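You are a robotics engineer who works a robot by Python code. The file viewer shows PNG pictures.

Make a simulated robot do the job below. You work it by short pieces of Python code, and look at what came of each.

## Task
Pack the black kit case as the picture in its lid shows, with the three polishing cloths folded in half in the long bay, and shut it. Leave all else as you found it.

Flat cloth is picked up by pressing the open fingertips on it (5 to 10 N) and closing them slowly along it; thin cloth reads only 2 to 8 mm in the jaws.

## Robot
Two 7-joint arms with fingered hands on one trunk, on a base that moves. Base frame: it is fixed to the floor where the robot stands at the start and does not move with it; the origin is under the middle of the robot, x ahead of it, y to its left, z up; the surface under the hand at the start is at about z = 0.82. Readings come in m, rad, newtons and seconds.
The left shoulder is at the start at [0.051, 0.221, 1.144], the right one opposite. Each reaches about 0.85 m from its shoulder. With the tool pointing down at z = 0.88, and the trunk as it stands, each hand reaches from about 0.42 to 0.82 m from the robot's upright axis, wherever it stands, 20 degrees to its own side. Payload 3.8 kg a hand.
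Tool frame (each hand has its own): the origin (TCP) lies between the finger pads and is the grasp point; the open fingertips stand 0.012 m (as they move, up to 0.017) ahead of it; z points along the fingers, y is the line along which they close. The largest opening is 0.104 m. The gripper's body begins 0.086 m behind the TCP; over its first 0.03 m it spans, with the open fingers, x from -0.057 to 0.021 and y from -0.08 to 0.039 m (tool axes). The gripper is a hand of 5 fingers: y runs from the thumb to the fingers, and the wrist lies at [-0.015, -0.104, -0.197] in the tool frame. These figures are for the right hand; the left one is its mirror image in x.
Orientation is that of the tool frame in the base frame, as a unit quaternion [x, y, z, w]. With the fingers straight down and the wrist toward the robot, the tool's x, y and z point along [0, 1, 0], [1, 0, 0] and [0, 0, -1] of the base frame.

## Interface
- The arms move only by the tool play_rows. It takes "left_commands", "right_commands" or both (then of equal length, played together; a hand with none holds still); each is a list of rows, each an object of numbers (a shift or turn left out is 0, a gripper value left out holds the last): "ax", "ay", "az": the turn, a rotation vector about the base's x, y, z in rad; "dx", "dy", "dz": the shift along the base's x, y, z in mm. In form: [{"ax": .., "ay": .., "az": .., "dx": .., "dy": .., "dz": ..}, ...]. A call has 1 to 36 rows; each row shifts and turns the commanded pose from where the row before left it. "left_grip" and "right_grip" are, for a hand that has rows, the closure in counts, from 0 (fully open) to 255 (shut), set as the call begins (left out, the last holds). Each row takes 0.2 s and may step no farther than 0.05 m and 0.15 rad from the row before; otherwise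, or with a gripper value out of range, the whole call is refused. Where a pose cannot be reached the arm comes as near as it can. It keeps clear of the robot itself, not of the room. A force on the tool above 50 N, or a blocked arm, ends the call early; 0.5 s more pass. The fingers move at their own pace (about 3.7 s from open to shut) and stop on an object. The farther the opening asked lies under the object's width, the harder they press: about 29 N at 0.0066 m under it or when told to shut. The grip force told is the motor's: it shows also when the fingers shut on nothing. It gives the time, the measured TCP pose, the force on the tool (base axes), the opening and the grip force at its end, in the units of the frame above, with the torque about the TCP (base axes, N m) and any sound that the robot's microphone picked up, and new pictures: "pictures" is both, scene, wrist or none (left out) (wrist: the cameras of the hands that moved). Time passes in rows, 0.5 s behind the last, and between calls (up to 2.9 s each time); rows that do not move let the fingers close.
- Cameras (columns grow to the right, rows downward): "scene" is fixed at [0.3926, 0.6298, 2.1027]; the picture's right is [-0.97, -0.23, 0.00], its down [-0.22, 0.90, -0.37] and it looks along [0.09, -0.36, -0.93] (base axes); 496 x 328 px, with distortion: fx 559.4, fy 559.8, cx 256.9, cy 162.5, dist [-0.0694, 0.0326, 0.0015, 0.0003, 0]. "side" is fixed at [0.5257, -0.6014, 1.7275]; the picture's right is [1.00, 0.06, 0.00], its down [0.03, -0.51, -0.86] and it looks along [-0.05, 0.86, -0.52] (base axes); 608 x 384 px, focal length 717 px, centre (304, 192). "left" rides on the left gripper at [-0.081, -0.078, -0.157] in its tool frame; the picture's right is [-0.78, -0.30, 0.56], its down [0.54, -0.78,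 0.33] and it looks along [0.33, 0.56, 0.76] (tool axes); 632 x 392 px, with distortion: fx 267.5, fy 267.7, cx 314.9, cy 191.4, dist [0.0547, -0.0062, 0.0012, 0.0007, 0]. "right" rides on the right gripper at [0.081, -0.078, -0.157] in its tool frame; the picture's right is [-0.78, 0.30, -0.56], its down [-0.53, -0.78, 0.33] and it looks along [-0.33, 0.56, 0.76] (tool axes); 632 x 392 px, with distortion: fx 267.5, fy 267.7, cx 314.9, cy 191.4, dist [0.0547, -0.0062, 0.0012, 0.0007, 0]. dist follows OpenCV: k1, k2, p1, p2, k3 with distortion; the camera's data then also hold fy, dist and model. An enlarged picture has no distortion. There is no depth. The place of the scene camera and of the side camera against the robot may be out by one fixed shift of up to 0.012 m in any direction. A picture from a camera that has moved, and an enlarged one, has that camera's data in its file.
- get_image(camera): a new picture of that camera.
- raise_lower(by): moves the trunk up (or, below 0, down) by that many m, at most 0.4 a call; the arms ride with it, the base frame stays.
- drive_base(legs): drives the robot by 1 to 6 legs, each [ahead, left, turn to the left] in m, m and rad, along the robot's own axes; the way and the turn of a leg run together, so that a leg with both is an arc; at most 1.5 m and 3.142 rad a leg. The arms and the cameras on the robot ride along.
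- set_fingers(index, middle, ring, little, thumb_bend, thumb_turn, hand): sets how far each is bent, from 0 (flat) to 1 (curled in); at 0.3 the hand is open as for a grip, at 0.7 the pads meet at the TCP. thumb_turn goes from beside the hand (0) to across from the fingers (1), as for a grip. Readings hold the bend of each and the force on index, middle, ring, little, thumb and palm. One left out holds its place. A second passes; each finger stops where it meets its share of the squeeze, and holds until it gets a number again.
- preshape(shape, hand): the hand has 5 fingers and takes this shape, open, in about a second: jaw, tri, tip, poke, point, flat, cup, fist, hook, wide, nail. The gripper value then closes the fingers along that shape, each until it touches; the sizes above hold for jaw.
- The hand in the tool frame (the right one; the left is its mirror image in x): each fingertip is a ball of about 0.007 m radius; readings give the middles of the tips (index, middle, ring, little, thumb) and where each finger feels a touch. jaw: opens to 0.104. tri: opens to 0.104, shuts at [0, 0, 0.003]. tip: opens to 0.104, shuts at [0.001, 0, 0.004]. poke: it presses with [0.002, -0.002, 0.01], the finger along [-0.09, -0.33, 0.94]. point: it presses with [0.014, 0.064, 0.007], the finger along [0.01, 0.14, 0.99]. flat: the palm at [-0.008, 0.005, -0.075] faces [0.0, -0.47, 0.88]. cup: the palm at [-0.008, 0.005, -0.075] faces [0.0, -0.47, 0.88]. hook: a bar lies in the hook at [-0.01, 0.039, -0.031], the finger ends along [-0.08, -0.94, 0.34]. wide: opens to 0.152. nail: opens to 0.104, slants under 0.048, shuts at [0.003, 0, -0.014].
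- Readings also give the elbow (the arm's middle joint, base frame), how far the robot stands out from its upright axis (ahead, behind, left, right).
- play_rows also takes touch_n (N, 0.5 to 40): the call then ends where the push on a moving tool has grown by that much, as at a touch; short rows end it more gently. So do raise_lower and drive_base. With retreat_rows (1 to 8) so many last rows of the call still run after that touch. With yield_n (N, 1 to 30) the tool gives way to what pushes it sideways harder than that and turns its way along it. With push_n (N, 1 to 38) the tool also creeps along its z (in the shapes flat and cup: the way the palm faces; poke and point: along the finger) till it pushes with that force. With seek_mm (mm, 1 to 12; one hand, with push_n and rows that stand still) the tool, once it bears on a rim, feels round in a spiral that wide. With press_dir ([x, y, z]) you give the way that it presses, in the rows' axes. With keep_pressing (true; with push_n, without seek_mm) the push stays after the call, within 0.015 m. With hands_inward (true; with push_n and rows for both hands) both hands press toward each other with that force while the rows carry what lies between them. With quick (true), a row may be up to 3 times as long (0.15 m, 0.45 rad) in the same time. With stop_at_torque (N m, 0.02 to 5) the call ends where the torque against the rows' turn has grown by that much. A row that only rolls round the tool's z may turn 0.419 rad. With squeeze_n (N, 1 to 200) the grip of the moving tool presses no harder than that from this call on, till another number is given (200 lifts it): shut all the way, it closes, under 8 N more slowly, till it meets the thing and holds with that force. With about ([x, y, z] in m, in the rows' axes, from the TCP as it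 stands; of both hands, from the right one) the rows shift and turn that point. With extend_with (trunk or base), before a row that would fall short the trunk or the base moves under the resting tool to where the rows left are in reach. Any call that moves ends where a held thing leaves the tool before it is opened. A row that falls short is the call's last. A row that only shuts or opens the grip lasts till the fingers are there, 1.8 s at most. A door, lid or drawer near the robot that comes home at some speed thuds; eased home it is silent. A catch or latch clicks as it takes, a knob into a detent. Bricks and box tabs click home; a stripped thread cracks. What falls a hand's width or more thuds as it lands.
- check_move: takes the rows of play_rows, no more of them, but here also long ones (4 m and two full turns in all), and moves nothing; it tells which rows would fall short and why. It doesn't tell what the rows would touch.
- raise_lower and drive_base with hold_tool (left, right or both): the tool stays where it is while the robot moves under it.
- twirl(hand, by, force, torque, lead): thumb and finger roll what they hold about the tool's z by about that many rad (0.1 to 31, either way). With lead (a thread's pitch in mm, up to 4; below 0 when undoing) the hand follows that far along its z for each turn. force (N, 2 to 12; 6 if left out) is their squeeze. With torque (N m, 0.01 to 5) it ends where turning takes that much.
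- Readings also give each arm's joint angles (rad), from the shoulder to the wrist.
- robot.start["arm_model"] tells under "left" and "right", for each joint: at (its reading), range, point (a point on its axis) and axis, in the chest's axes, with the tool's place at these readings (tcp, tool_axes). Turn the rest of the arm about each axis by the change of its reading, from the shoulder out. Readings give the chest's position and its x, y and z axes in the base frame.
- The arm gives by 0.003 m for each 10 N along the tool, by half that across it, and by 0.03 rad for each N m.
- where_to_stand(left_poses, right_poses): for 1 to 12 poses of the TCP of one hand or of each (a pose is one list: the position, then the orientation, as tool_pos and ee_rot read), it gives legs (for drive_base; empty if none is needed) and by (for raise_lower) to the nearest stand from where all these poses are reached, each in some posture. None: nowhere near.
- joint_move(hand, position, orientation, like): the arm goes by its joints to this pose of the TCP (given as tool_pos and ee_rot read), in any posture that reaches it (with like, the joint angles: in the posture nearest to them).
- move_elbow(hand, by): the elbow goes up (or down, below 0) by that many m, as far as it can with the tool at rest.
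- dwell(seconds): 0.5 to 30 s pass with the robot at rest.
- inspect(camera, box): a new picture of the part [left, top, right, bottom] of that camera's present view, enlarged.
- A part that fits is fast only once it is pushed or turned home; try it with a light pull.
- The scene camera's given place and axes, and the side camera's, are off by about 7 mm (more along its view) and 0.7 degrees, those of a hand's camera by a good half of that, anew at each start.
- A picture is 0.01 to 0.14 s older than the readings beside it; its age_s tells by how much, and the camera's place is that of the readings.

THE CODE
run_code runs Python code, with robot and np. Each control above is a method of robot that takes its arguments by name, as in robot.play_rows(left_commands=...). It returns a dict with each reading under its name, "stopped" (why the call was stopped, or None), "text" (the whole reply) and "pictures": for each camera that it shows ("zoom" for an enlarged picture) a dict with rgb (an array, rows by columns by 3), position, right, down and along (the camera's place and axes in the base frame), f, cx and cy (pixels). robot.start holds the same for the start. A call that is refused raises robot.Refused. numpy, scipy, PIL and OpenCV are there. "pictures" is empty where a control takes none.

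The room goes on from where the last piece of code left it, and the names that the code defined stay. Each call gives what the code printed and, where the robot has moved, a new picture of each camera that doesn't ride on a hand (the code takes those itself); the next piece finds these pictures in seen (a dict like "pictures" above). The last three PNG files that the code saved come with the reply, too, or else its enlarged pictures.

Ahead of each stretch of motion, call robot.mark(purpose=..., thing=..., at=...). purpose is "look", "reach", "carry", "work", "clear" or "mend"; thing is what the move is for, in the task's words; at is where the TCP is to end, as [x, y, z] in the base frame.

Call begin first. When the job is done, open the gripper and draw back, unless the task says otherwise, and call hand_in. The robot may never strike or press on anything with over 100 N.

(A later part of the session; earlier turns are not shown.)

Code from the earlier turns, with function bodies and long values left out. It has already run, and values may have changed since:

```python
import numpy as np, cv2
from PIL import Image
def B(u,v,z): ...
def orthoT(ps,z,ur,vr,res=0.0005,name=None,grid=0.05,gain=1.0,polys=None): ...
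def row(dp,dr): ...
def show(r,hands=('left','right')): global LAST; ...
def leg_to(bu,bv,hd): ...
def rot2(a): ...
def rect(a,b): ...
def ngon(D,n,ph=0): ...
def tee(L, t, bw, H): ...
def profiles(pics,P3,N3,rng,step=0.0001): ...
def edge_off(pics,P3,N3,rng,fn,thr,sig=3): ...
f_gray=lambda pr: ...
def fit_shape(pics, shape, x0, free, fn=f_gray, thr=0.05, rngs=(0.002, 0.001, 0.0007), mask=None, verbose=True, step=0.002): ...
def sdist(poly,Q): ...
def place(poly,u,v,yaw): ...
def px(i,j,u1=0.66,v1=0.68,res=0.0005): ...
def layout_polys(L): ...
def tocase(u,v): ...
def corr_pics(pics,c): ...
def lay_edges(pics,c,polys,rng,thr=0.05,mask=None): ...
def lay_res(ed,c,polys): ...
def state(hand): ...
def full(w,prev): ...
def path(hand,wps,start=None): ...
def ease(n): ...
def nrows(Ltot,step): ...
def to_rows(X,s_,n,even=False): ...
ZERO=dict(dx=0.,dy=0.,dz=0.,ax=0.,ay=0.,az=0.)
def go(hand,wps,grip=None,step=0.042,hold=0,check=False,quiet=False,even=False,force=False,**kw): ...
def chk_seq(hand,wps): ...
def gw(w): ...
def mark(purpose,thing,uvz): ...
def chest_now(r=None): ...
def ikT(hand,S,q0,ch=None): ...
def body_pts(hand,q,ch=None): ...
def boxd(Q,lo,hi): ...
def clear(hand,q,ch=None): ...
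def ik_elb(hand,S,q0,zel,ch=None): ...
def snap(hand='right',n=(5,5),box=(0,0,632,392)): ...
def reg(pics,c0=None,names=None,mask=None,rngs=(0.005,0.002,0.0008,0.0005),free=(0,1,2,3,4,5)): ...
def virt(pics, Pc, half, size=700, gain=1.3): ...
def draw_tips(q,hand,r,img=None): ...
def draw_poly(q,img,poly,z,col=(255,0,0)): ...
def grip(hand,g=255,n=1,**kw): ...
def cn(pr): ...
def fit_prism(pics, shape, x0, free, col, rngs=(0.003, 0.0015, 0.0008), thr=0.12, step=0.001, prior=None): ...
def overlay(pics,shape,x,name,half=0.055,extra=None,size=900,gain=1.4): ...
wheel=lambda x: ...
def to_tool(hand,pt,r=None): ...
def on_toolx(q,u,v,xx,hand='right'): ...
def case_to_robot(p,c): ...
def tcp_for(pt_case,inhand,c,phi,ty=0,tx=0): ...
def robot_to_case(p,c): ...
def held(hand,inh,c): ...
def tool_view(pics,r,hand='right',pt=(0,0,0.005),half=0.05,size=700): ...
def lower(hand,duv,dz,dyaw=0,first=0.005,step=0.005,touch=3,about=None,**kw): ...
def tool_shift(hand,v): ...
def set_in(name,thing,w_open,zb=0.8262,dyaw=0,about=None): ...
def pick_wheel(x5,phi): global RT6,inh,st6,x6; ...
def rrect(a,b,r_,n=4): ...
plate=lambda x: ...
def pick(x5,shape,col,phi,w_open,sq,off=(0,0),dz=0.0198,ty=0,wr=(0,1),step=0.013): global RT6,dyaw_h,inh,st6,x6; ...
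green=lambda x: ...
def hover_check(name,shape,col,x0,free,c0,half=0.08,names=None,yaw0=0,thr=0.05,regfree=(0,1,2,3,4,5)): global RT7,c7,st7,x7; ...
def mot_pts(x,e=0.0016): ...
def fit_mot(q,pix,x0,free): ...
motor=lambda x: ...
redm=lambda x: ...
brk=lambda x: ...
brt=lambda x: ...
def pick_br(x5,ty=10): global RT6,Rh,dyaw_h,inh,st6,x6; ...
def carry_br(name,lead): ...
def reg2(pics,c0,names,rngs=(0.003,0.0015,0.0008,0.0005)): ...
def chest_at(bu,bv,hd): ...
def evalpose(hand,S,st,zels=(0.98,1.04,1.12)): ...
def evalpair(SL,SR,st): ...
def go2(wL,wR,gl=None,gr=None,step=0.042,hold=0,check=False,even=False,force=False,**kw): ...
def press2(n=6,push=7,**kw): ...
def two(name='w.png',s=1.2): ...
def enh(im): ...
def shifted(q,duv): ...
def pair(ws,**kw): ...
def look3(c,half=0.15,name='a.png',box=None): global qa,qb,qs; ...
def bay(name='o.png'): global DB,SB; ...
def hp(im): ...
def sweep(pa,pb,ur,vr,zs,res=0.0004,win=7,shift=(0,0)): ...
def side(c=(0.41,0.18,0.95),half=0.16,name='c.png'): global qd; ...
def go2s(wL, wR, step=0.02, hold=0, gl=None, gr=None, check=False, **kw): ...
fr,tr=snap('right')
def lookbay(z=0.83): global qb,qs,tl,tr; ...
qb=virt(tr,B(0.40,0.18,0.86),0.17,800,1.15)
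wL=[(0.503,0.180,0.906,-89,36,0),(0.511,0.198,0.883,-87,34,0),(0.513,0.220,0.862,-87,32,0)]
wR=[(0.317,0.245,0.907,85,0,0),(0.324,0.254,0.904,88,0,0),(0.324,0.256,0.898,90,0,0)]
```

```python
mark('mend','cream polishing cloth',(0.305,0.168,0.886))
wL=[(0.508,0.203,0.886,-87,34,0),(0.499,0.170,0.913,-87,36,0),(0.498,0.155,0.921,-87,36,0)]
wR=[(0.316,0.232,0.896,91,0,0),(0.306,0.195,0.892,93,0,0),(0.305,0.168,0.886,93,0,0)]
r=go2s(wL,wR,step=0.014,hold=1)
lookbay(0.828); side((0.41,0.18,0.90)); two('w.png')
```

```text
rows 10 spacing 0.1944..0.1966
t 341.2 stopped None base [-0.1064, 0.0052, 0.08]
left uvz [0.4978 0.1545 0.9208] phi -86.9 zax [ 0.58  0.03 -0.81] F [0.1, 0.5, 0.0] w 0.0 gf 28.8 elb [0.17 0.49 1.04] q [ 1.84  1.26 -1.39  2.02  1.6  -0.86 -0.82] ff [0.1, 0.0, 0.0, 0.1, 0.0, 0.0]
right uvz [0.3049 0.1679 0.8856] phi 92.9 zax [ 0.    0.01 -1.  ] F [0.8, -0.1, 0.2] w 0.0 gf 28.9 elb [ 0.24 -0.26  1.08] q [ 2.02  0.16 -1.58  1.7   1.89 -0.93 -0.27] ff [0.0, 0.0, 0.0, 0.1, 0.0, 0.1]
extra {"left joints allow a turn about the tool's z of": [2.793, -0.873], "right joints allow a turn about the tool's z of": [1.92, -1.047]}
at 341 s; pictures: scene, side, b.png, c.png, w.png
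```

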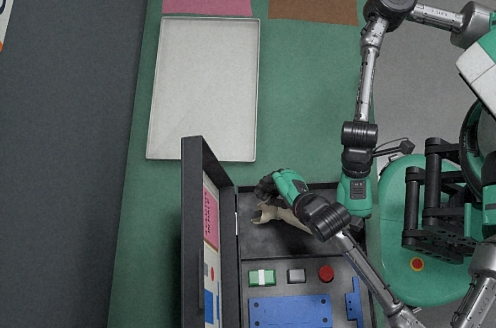

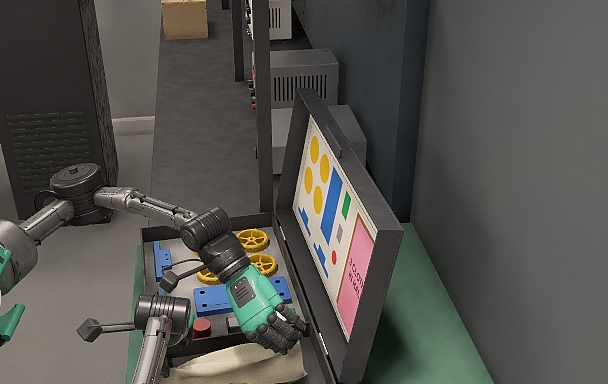

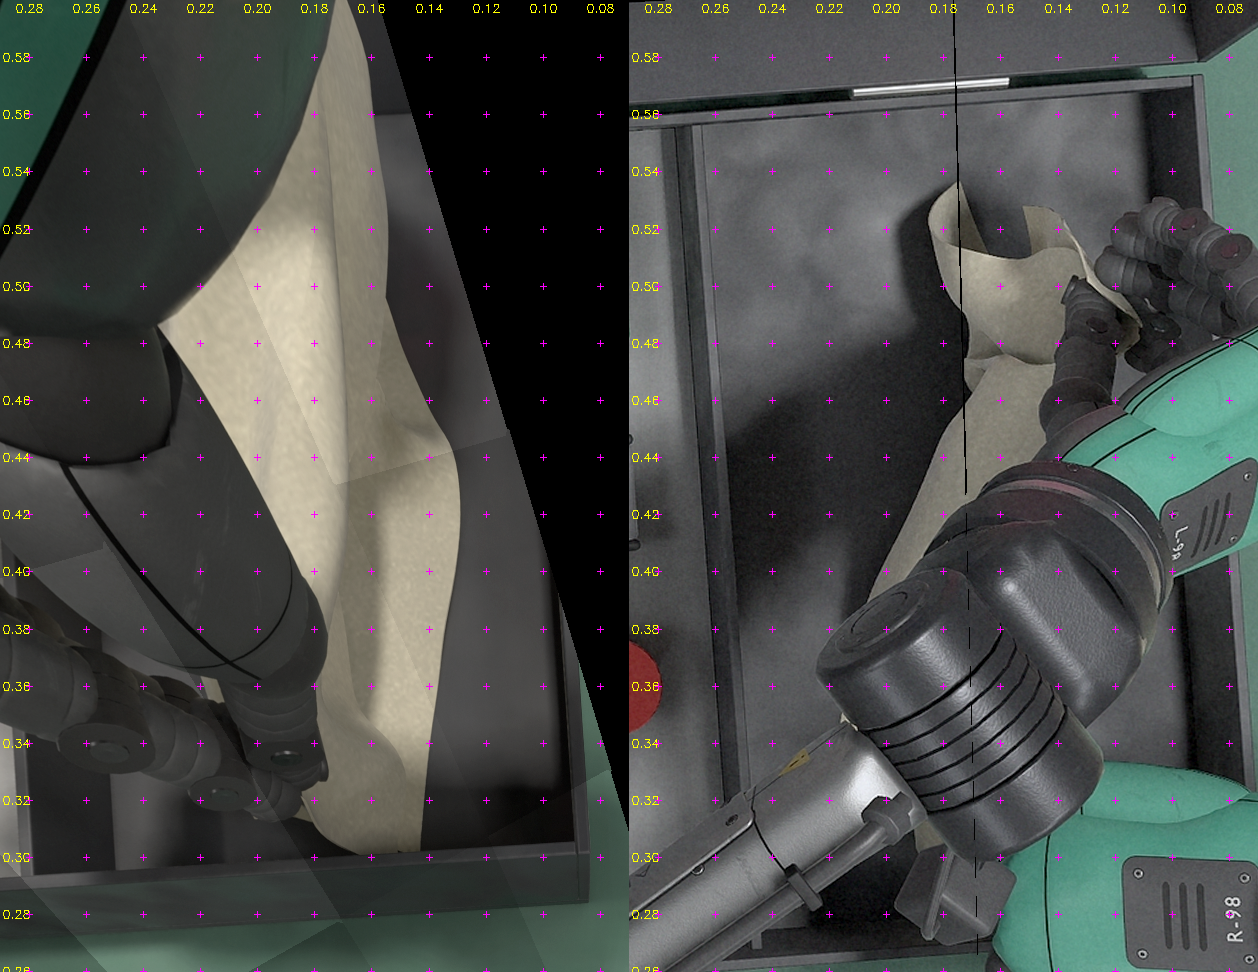

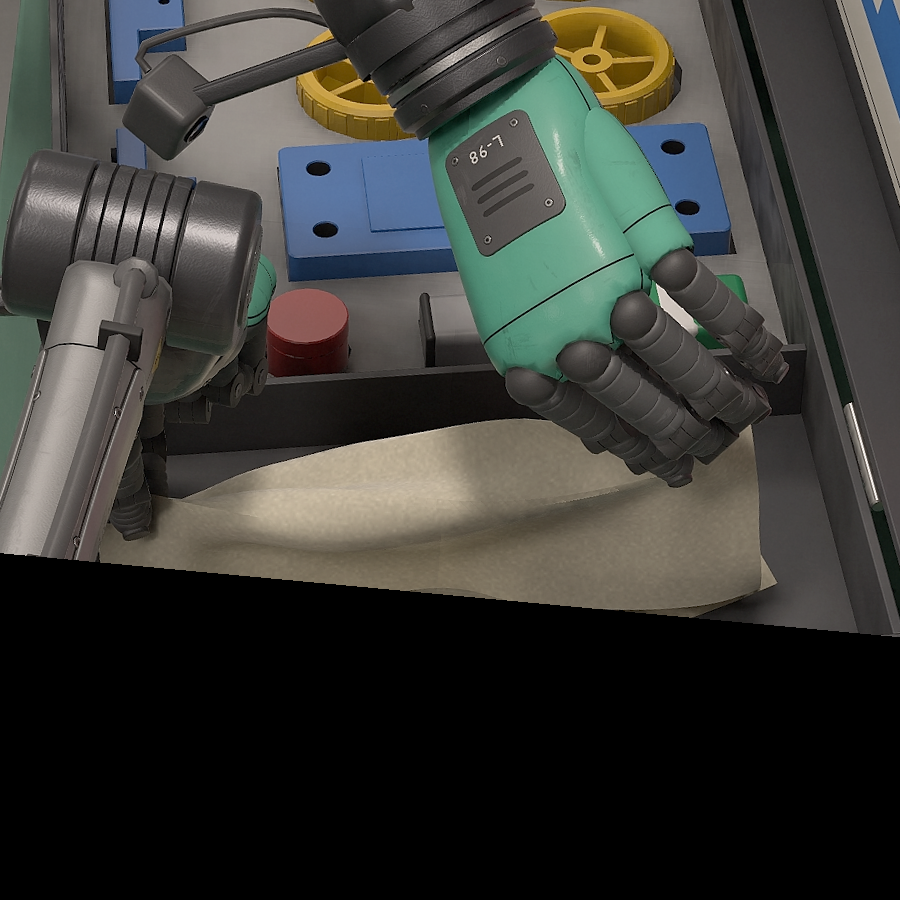

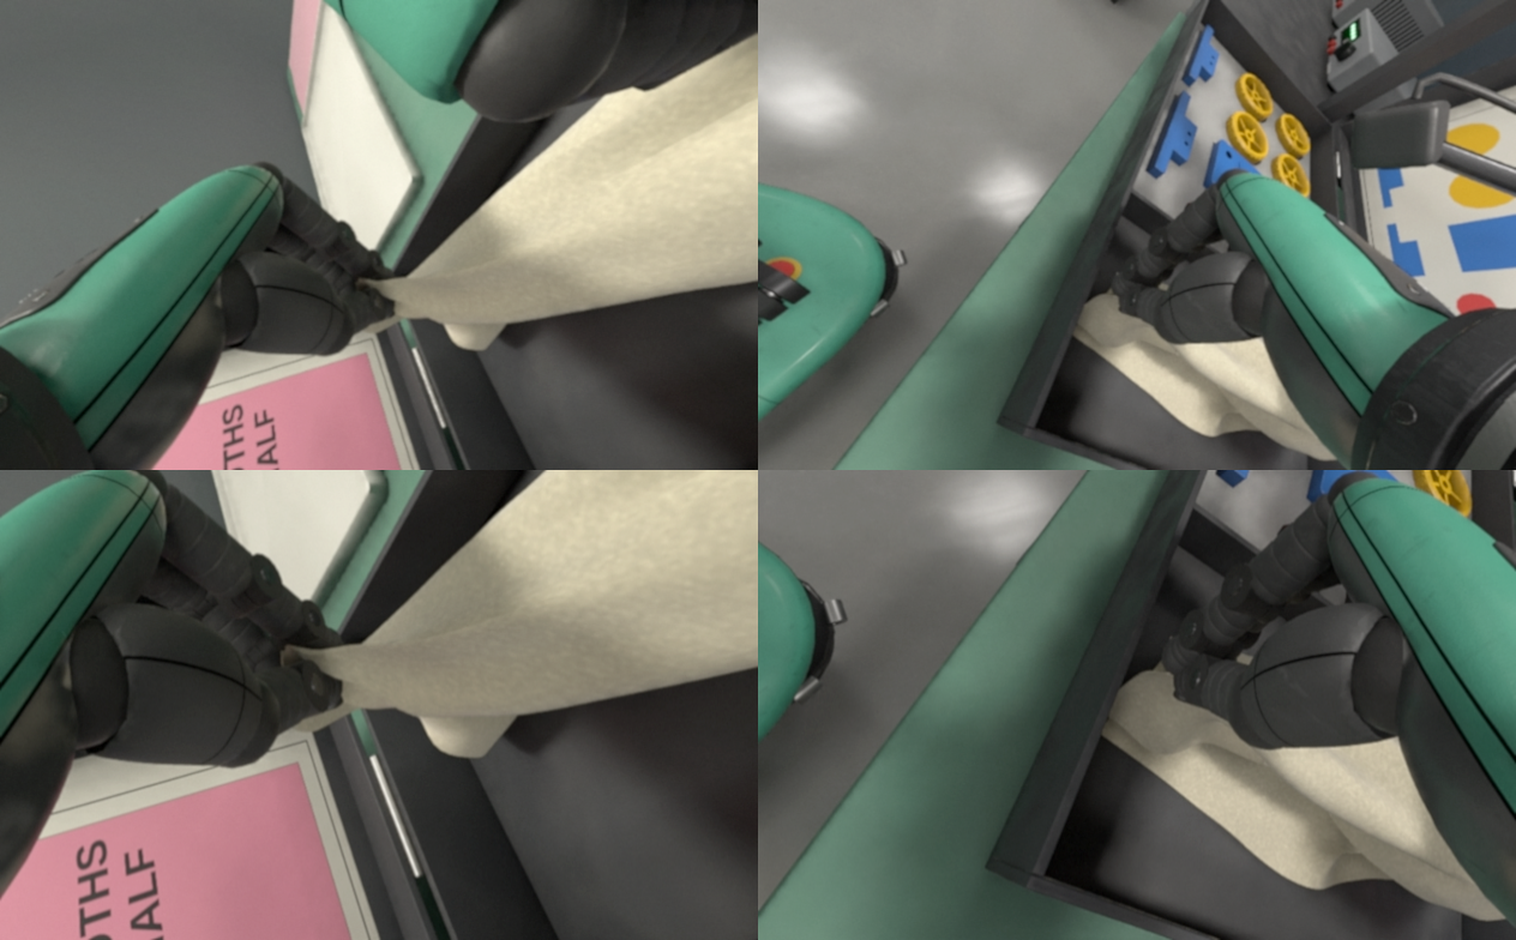

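```python
mark('mend','cream polishing cloth',(0.511,0.222,0.859))
wL=[(0.504,0.164,0.907,-87,35,0),(0.509,0.194,0.882,-87,33,0),(0.511,0.222,0.859,-87,32,0)]
wR=[(0.311,0.176,0.876,93,0,0),(0.315,0.192,0.863,93,0,0),(0.317,0.204,0.850,93,0,0)]
r=go2s(wL,wR,step=0.012,hold=1)
lookbay(0.83); side((0.41,0.18,0.90)); two('w.png')
```

```text
rows 11 spacing 0.1948..0.1966
t 343.9 stopped None base [-0.1064, 0.0052, 0.08]
left uvz [0.5111 0.2226 0.8589] phi -86.9 zax [ 0.53  0.03 -0.85] F [0.1, -0.1, 0.1] w 0.0 gf 29.0 elb [0.14 0.5  1.02] q [ 1.7   1.36 -1.4   1.9   1.79 -0.81 -1.13] ff [0.0, 0.0, 0.0, 0.0, 0.0, 0.1]
right uvz [0.3167 0.2043 0.8505] phi 92.9 zax [ 0.   -0.01 -1.  ] F [0.6, -0.2, 0.3] w 0.0 gf 28.6 elb [ 0.25 -0.22  1.06] q [ 1.97  0.02 -1.64  1.55  1.86 -0.89 -0.3 ] ff [0.0, 0.0, 0.1, 0.1, 0.0, 0.1]
extra {"left joints allow a turn about the tool's z of": [2.618, -0.524], "right joints allow a turn about the tool's z of": [1.92, -1.047]}
at 344 s; pictures: scene, side, b.png, c.png, w.png
```

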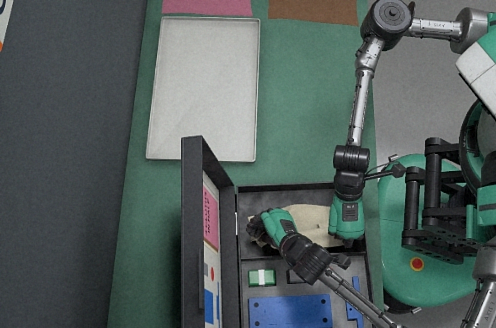

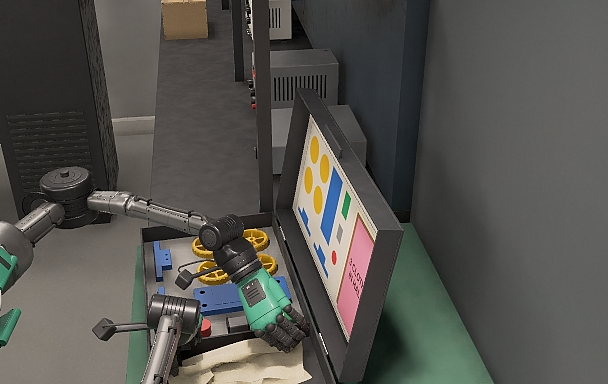

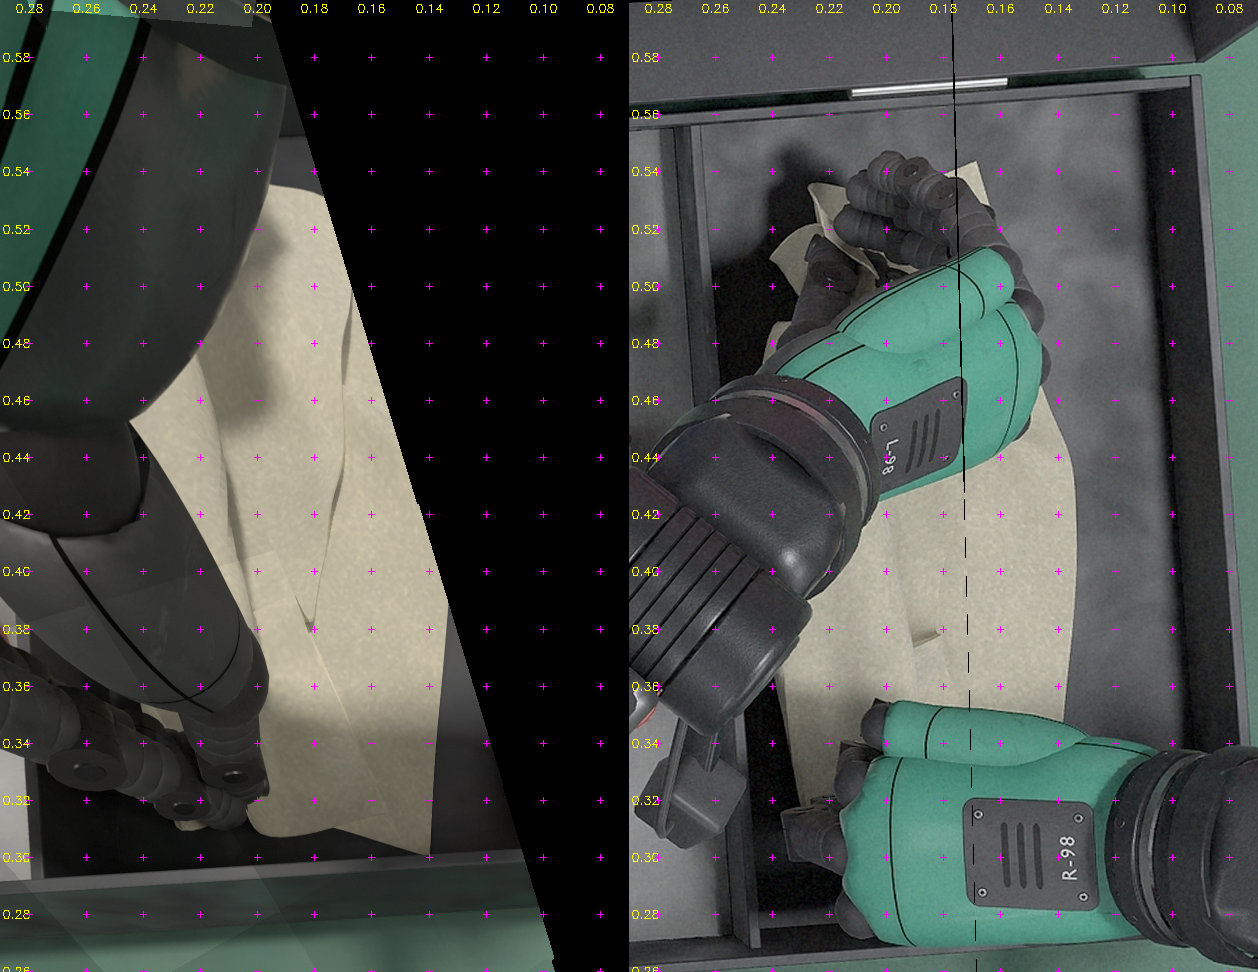

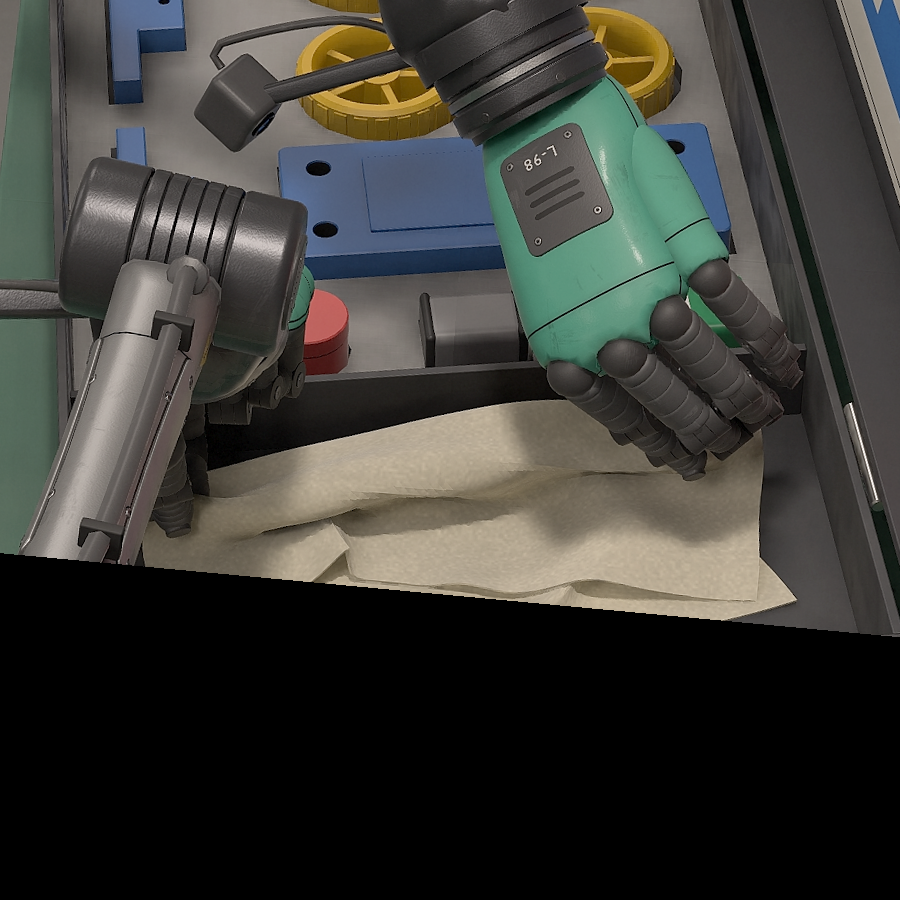

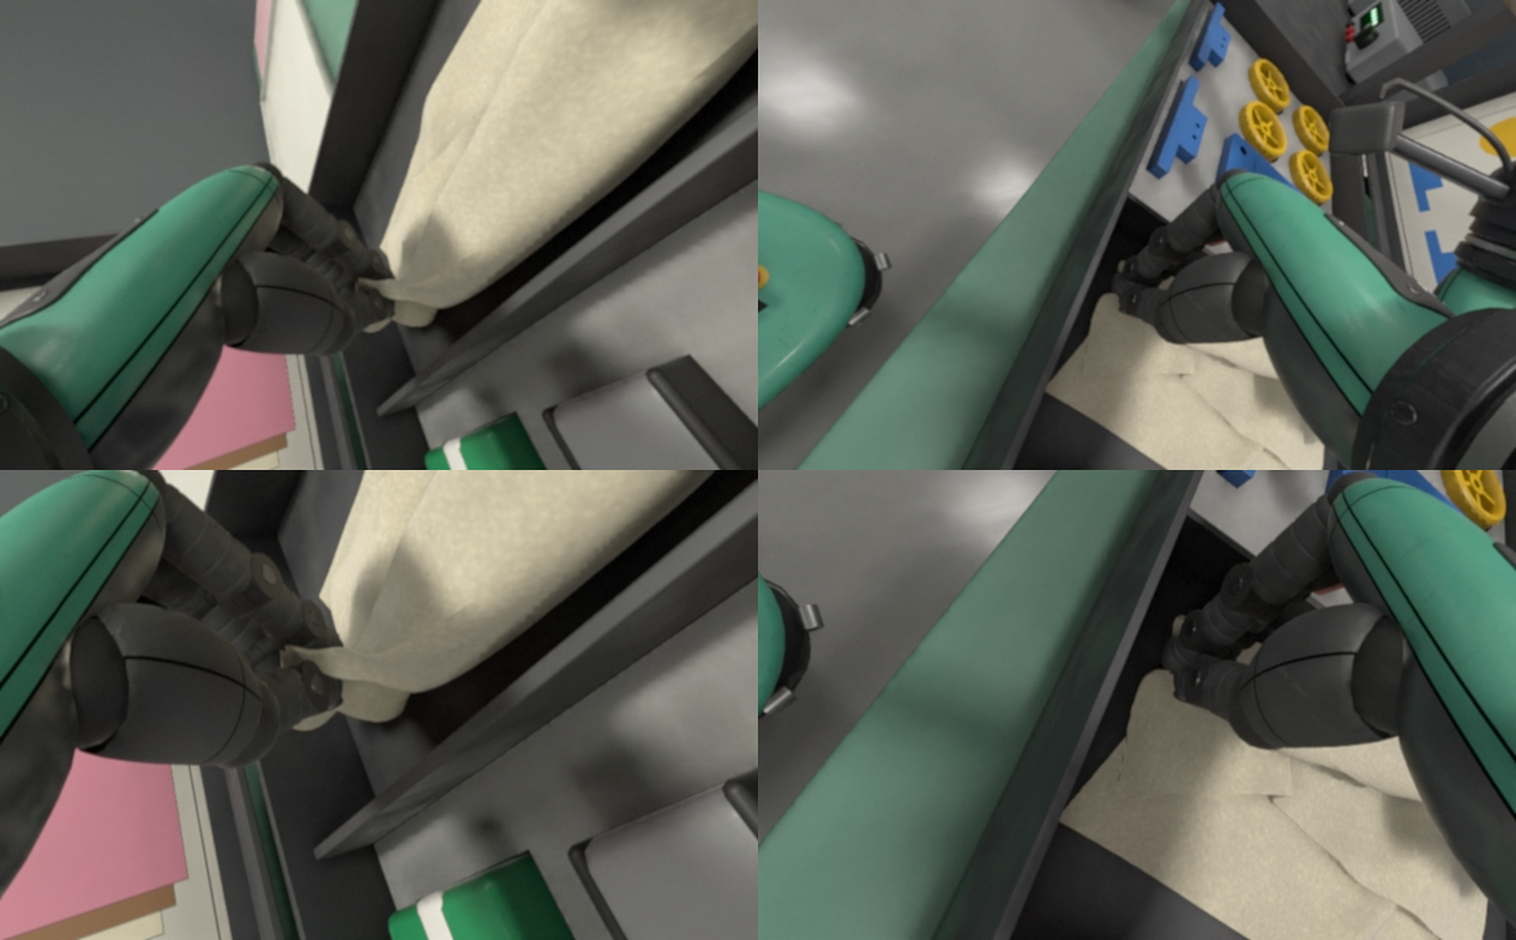

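```python
mark('clear','cream polishing cloth',(0.49,0.20,0.95))
r=robot.play_rows(left_commands=[ZERO]*4,right_commands=[ZERO]*4,left_grip=gw(0.028),right_grip=gw(0.026)); show(r)
wL=[(0.511,0.225,0.89,-87,30,0),(0.495,0.21,0.95,-90,10,0)]
wR=[(0.317,0.204,0.885,93,0,0),(0.305,0.17,0.95,90,0,0)]
r=go2s(wL,wR,step=0.025,gl=gw(0.04),gr=gw(0.04))
lookbay(0.832); side((0.41,0.18,0.90))
fl,tl=snap('left'); orthoT(tl,0.832,(0.26,0.60),(0.07,0.29),0.00035,'a.png',gain=1.1,grid=0.02)
```

```text
t 345.4 stopped None base [-0.1064, 0.0052, 0.08]
left uvz [0.5112 0.2224 0.859 ] phi -86.9 zax [ 0.53  0.03 -0.85] F [0.1, 0.1, -0.1] w 0.0284 gf 0.1 elb [0.14 0.5  1.02] q [ 1.7   1.36 -1.4   1.9   1.79 -0.81 -1.13] ff [0.0, 0.0, 0.0, 0.1, 0.0, 0.0]
right uvz [0.3166 0.2044 0.8504] phi 92.9 zax [ 0.   -0.01 -1.  ] F [0.3, -0.2, 0.5] w 0.028 gf 0.1 elb [ 0.25 -0.22  1.06] q [ 1.97  0.02 -1.64  1.55  1.87 -0.89 -0.3 ] ff [0.1, 0.0, 0.0, 0.1, 0.0, 0.1]
extra {'left_mean force': [-0.08, 0.03, 0.03], 'right_mean force': [0.45, -0.14, 0.42], "left joints allow a turn about the tool's z of": [2.618, -0.524], "right joints allow a turn about the tool's z of": [1.92, -1.047]}
rows 8 spacing 0.1942..0.1956
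t 347.5 stopped None base [-0.1064, 0.0052, 0.08]
left uvz [0.495  0.2104 0.9492] phi -90.2 zax [ 0.18 -0.   -0.98] F [-0.3, 0.4, 0.1] w 0.0402 gf 0.1 elb [0.2  0.47 1.05] q [ 1.92  1.11 -1.33  1.57  2.05 -1.37 -1.02] ff [0.1, 0.1, 0.0, 0.0, 0.1, 0.1]
right uvz [0.3055 0.1699 0.9495] phi 90.3 zax [ 0.  0. -1.] F [0.3, 0.1, 0.3] w 0.0402 gf 0.1 elb [ 0.23 -0.25  1.11] q [ 2.13  0.15 -1.51  1.65  1.98 -1.01 -0.21] ff [0.0, 0.1, 0.0, 0.0, 0.0, 0.0]
extra {"left joints allow a turn about the tool's z of": [2.094, -4.014], "right joints allow a turn about the tool's z of": [1.745, -1.396]}
at 347 s; pictures: scene, side, b.png, c.png, a.png
```

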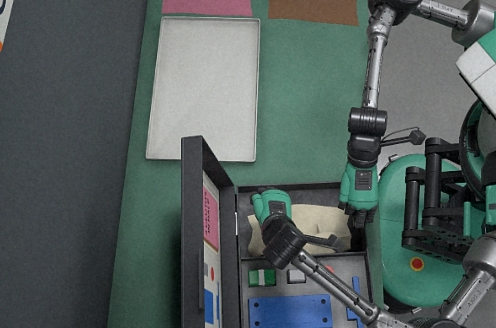

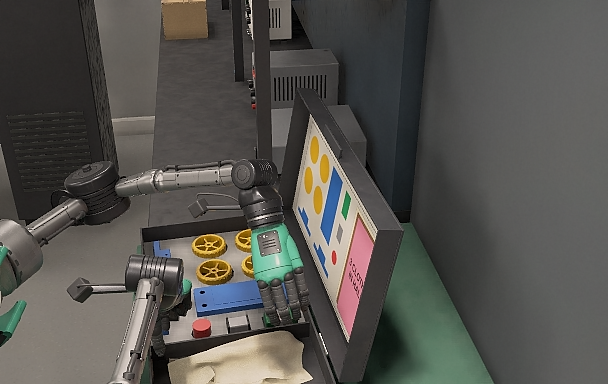

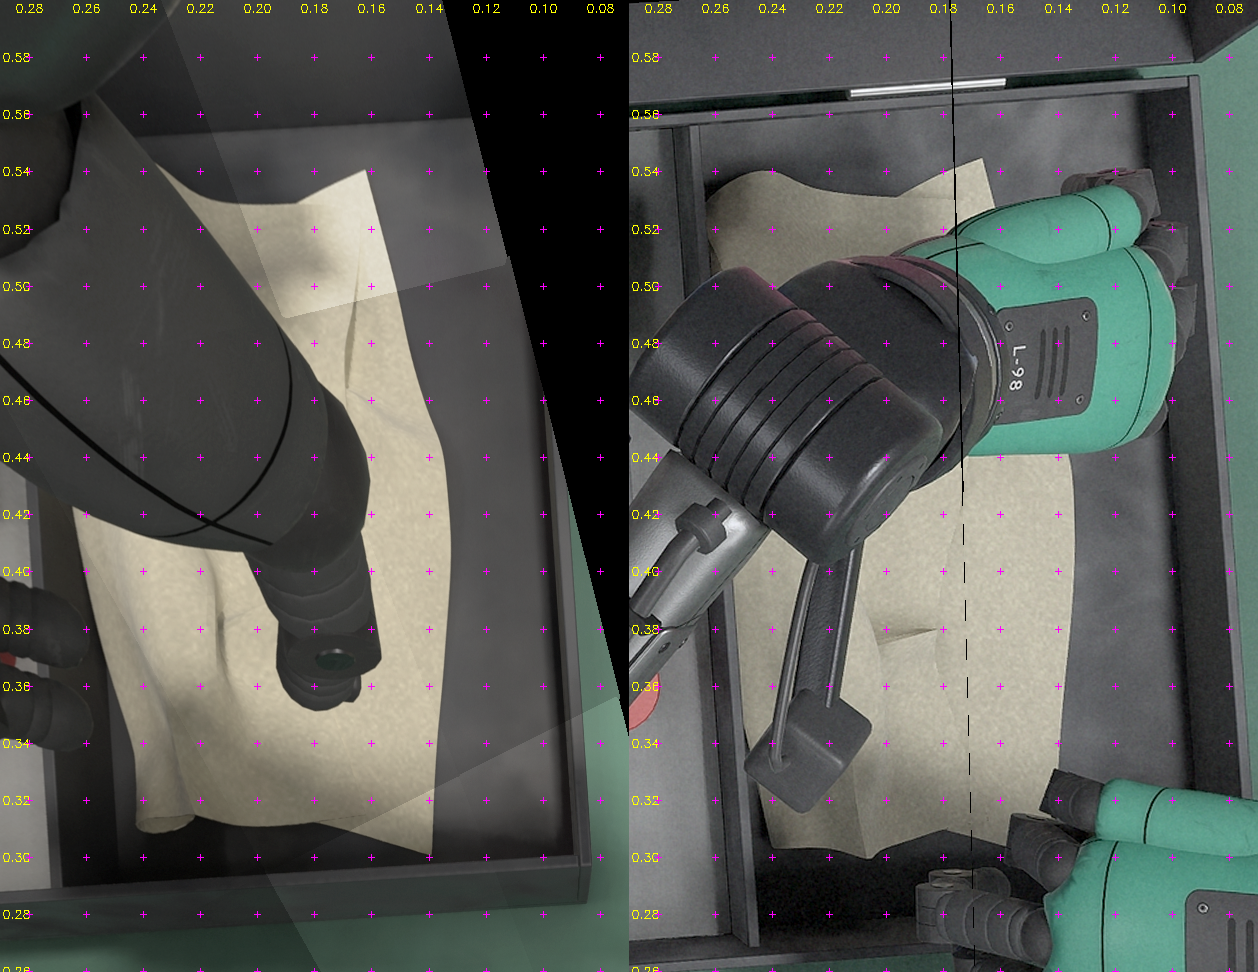

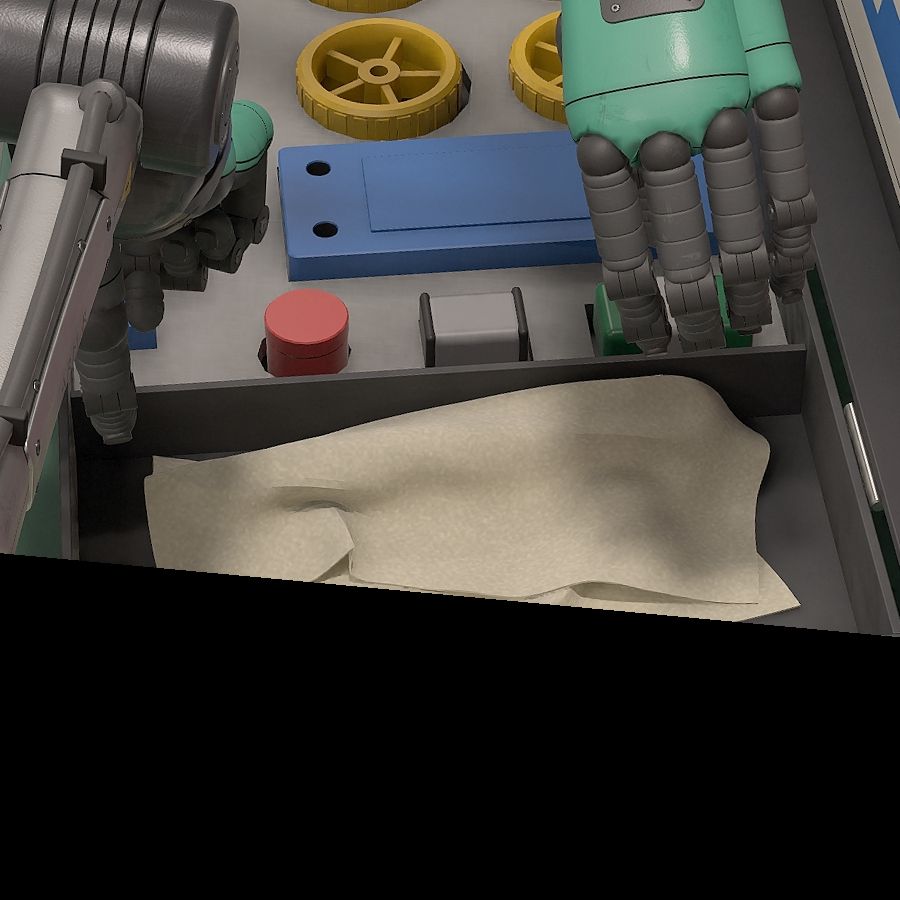

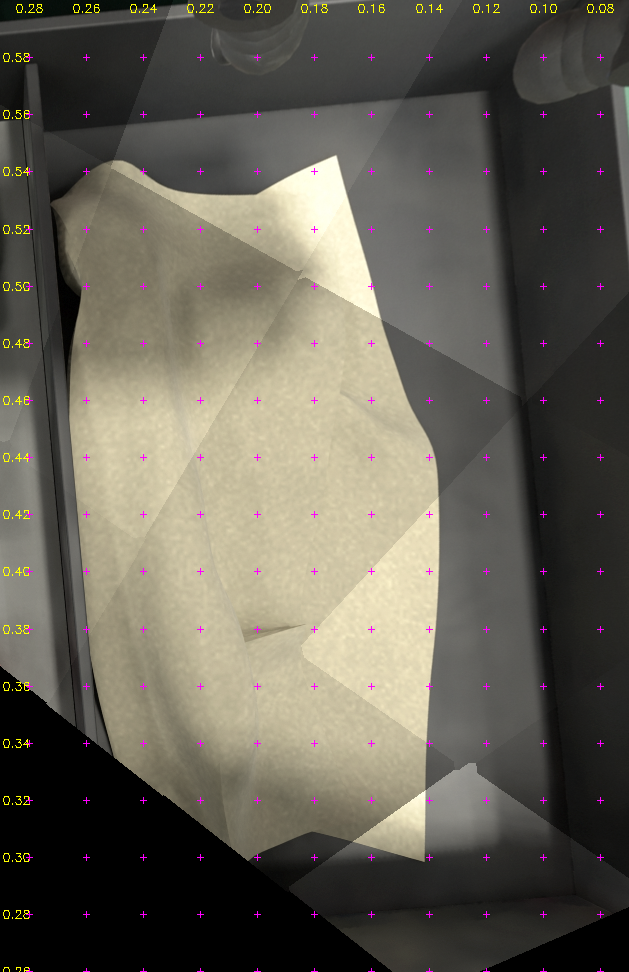

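```python
def enh(im):
    g=cv2.cvtColor(im,cv2.COLOR_RGB2GRAY).astype(np.float32); g=cv2.GaussianBlur(g,(0,0),1.2); b=cv2.GaussianBlur(g,(0,0),14)
    return np.clip(128+(g-b)*9,0,255).astype(np.uint8)
z1=robot.inspect(camera='right',box=[220,200,400,380])['pictures']['zoom']
z2=robot.inspect(camera='left',box=[440,20,632,220])['pictures']['zoom']
z3=shifted(robot.inspect(camera='scene',box=[290,195,360,260])['pictures']['zoom'],(-0.003,0.007,0))
ims=[orthoT([z],0.83,(0.28,0.44),(0.12,0.26),0.0003,None,grid=None) for z in (z1,z2,z3)]
Image.fromarray(np.vstack([np.hstack(ims),np.hstack([np.dstack([enh(i)]*3) for i in ims])])).save('a.png')
```

```text
at 347 s; pictures: a.png
```

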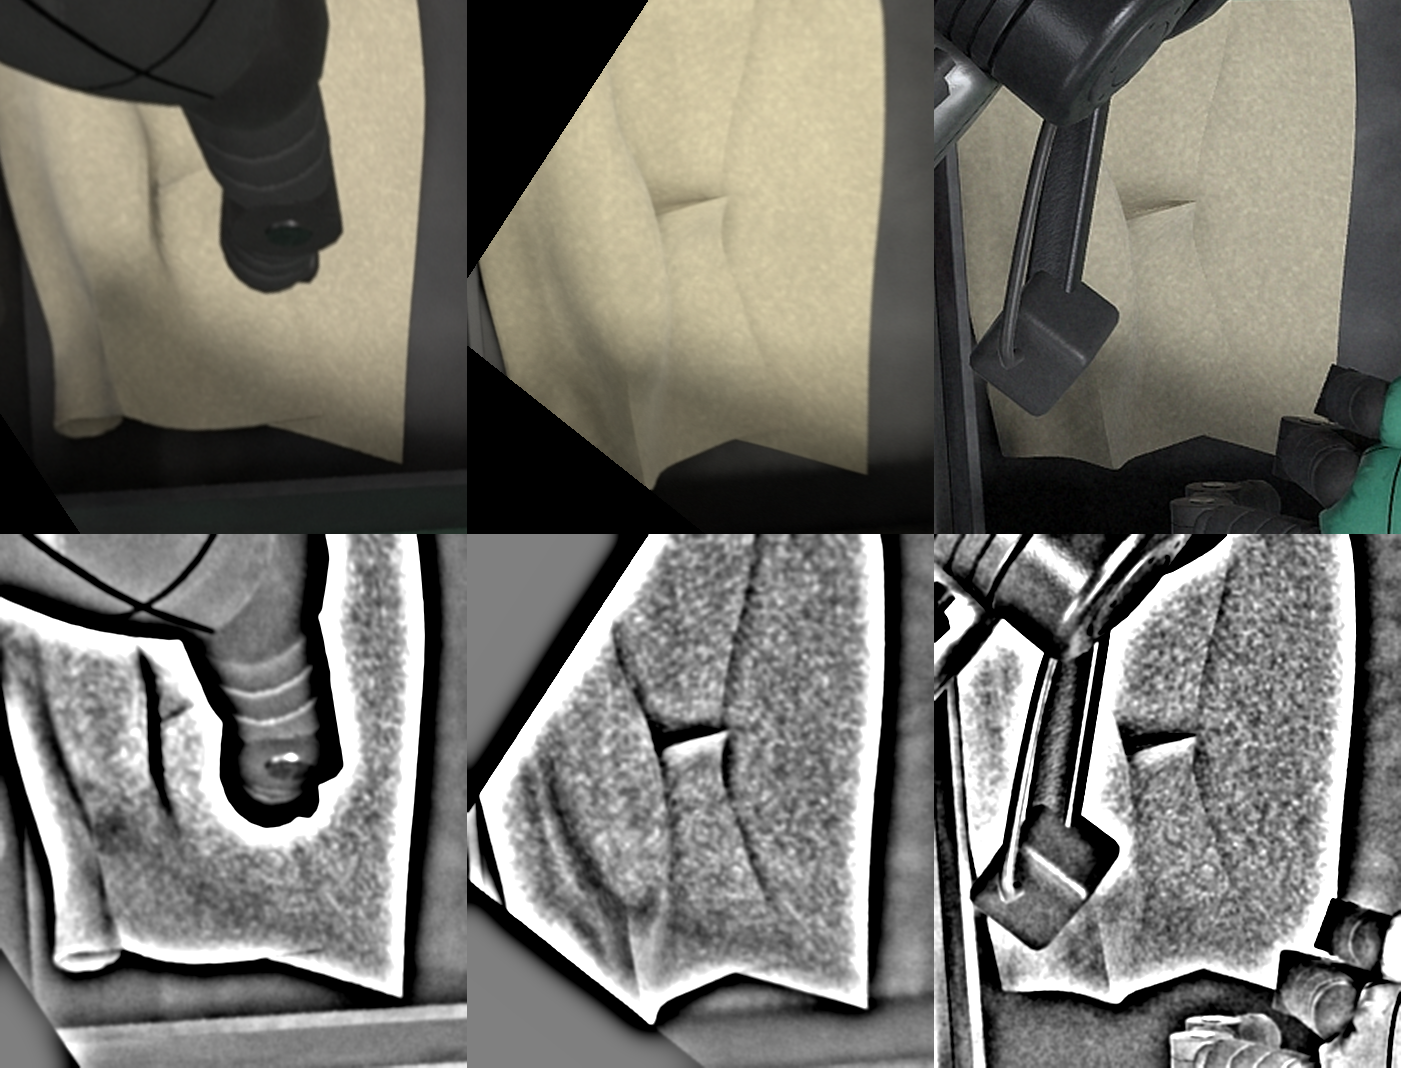

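```python
mark('work','cream polishing cloth',(0.385,0.163,0.838))
r=go('right',[(0.36,0.19,0.90,90,0,0),(0.385,0.197,0.862,90,0,0),(0.385,0.197,0.843,90,0,0)],grip=gw(0.004),step=0.022)
print(r['right_fingertips'])
r=robot.play_rows(right_commands=[ZERO]*3,push_n=3,press_dir=[0,0,-1]); show(r,('right',))
d=B(0,-0.036,0)
r=robot.play_rows(right_commands=[row(d*f,np.zeros(3)) for f in np.diff(ease(6))],push_n=3,press_dir=[0,0,-1]); show(r,('right',))
s=state('right')
r=go('right',[(s[0]-0.004,s[1]-0.003,0.875,90,0,0),(0.32,0.12,0.96,90,0,0)],step=0.035)
lookbay(0.832)
fl,tl=snap('left'); im=orthoT(tl,0.832,(0.26,0.60),(0.07,0.29),0.00035,'a.png',gain=1.1,grid=0.02)
Image.fromarray(np.hstack([np.array(Image.open('a.png')),np.dstack([enh(im)]*3)])).save('a.png')
```

```text
t 349.7 stopped None base [-0.1064, 0.0051, 0.08]
right uvz [0.3841 0.1961 0.8436] phi 89.8 zax [-0.01  0.01 -1.  ] F [0.4, -0.3, 0.7] w 0.0034 gf 0.1 elb [ 0.25 -0.2   1.05] q [ 1.91 -0.02 -1.61  1.3   1.91 -0.95 -0.47] ff [0.0, 0.0, 0.0, 0.0, 0.1, 0.0]
extra {"right joints allow a turn about the tool's z of": [1.92, -0.524]}
[[0.0084, 0.0091, 0.0044], [-0.009, 0.0091, 0.0043], [-0.024, -0.0068, -0.0554], [-0.0355, -0.0084, -0.0618], [0.0003, -0.0097, 0.0028]]
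t 350.7 stopped None base [-0.1064, 0.0051, 0.08]
right uvz [0.3847 0.1968 0.8399] phi 89.7 zax [-0.01  0.01 -1.  ] F [0.4, 0.1, 0.6] w 0.0034 gf 0.0 elb [ 0.25 -0.2   1.04] q [ 1.9  -0.02 -1.61  1.3   1.91 -0.94 -0.47] ff [0.0, 0.1, 0.0, 0.0, 0.0, 0.0]
extra {'left_mean force': [-0.19, 0.07, 0.21], 'right_mean force': [0.35, -0.06, 0.53], "right joints allow a turn about the tool's z of": [1.92, -0.524]}
t 352.3 stopped None base [-0.1064, 0.0052, 0.08]
right uvz [0.3846 0.1615 0.8368] phi 89.8 zax [-0.    0.01 -1.  ] F [0.1, 0.6, 3.0] w 0.0036 gf 0.0 elb [ 0.25 -0.24  1.04] q [ 1.89  0.1  -1.61  1.41  1.89 -0.95 -0.48] ff [0.1, 0.1, 0.1, 0.0, 0.0, 0.0]
extra {"right joints allow a turn about the tool's z of": [2.269, -0.873]}
t 354.0 stopped None base [-0.1064, 0.0052, 0.08]
right uvz [0.3201 0.1184 0.9595] phi 90.2 zax [-0. -0. -1.] F [0.8, -0.3, -0.1] w 0.0034 gf 0.0 elb [ 0.23 -0.29  1.1 ] q [ 2.1   0.29 -1.47  1.71  2.   -1.09 -0.28] ff [0.0, 0.1, 0.0, 0.0, 0.0, 0.0]
extra {"right joints allow a turn about the tool's z of": [2.443, -1.745]}
at 354 s; pictures: scene, side, b.png, a.png
```

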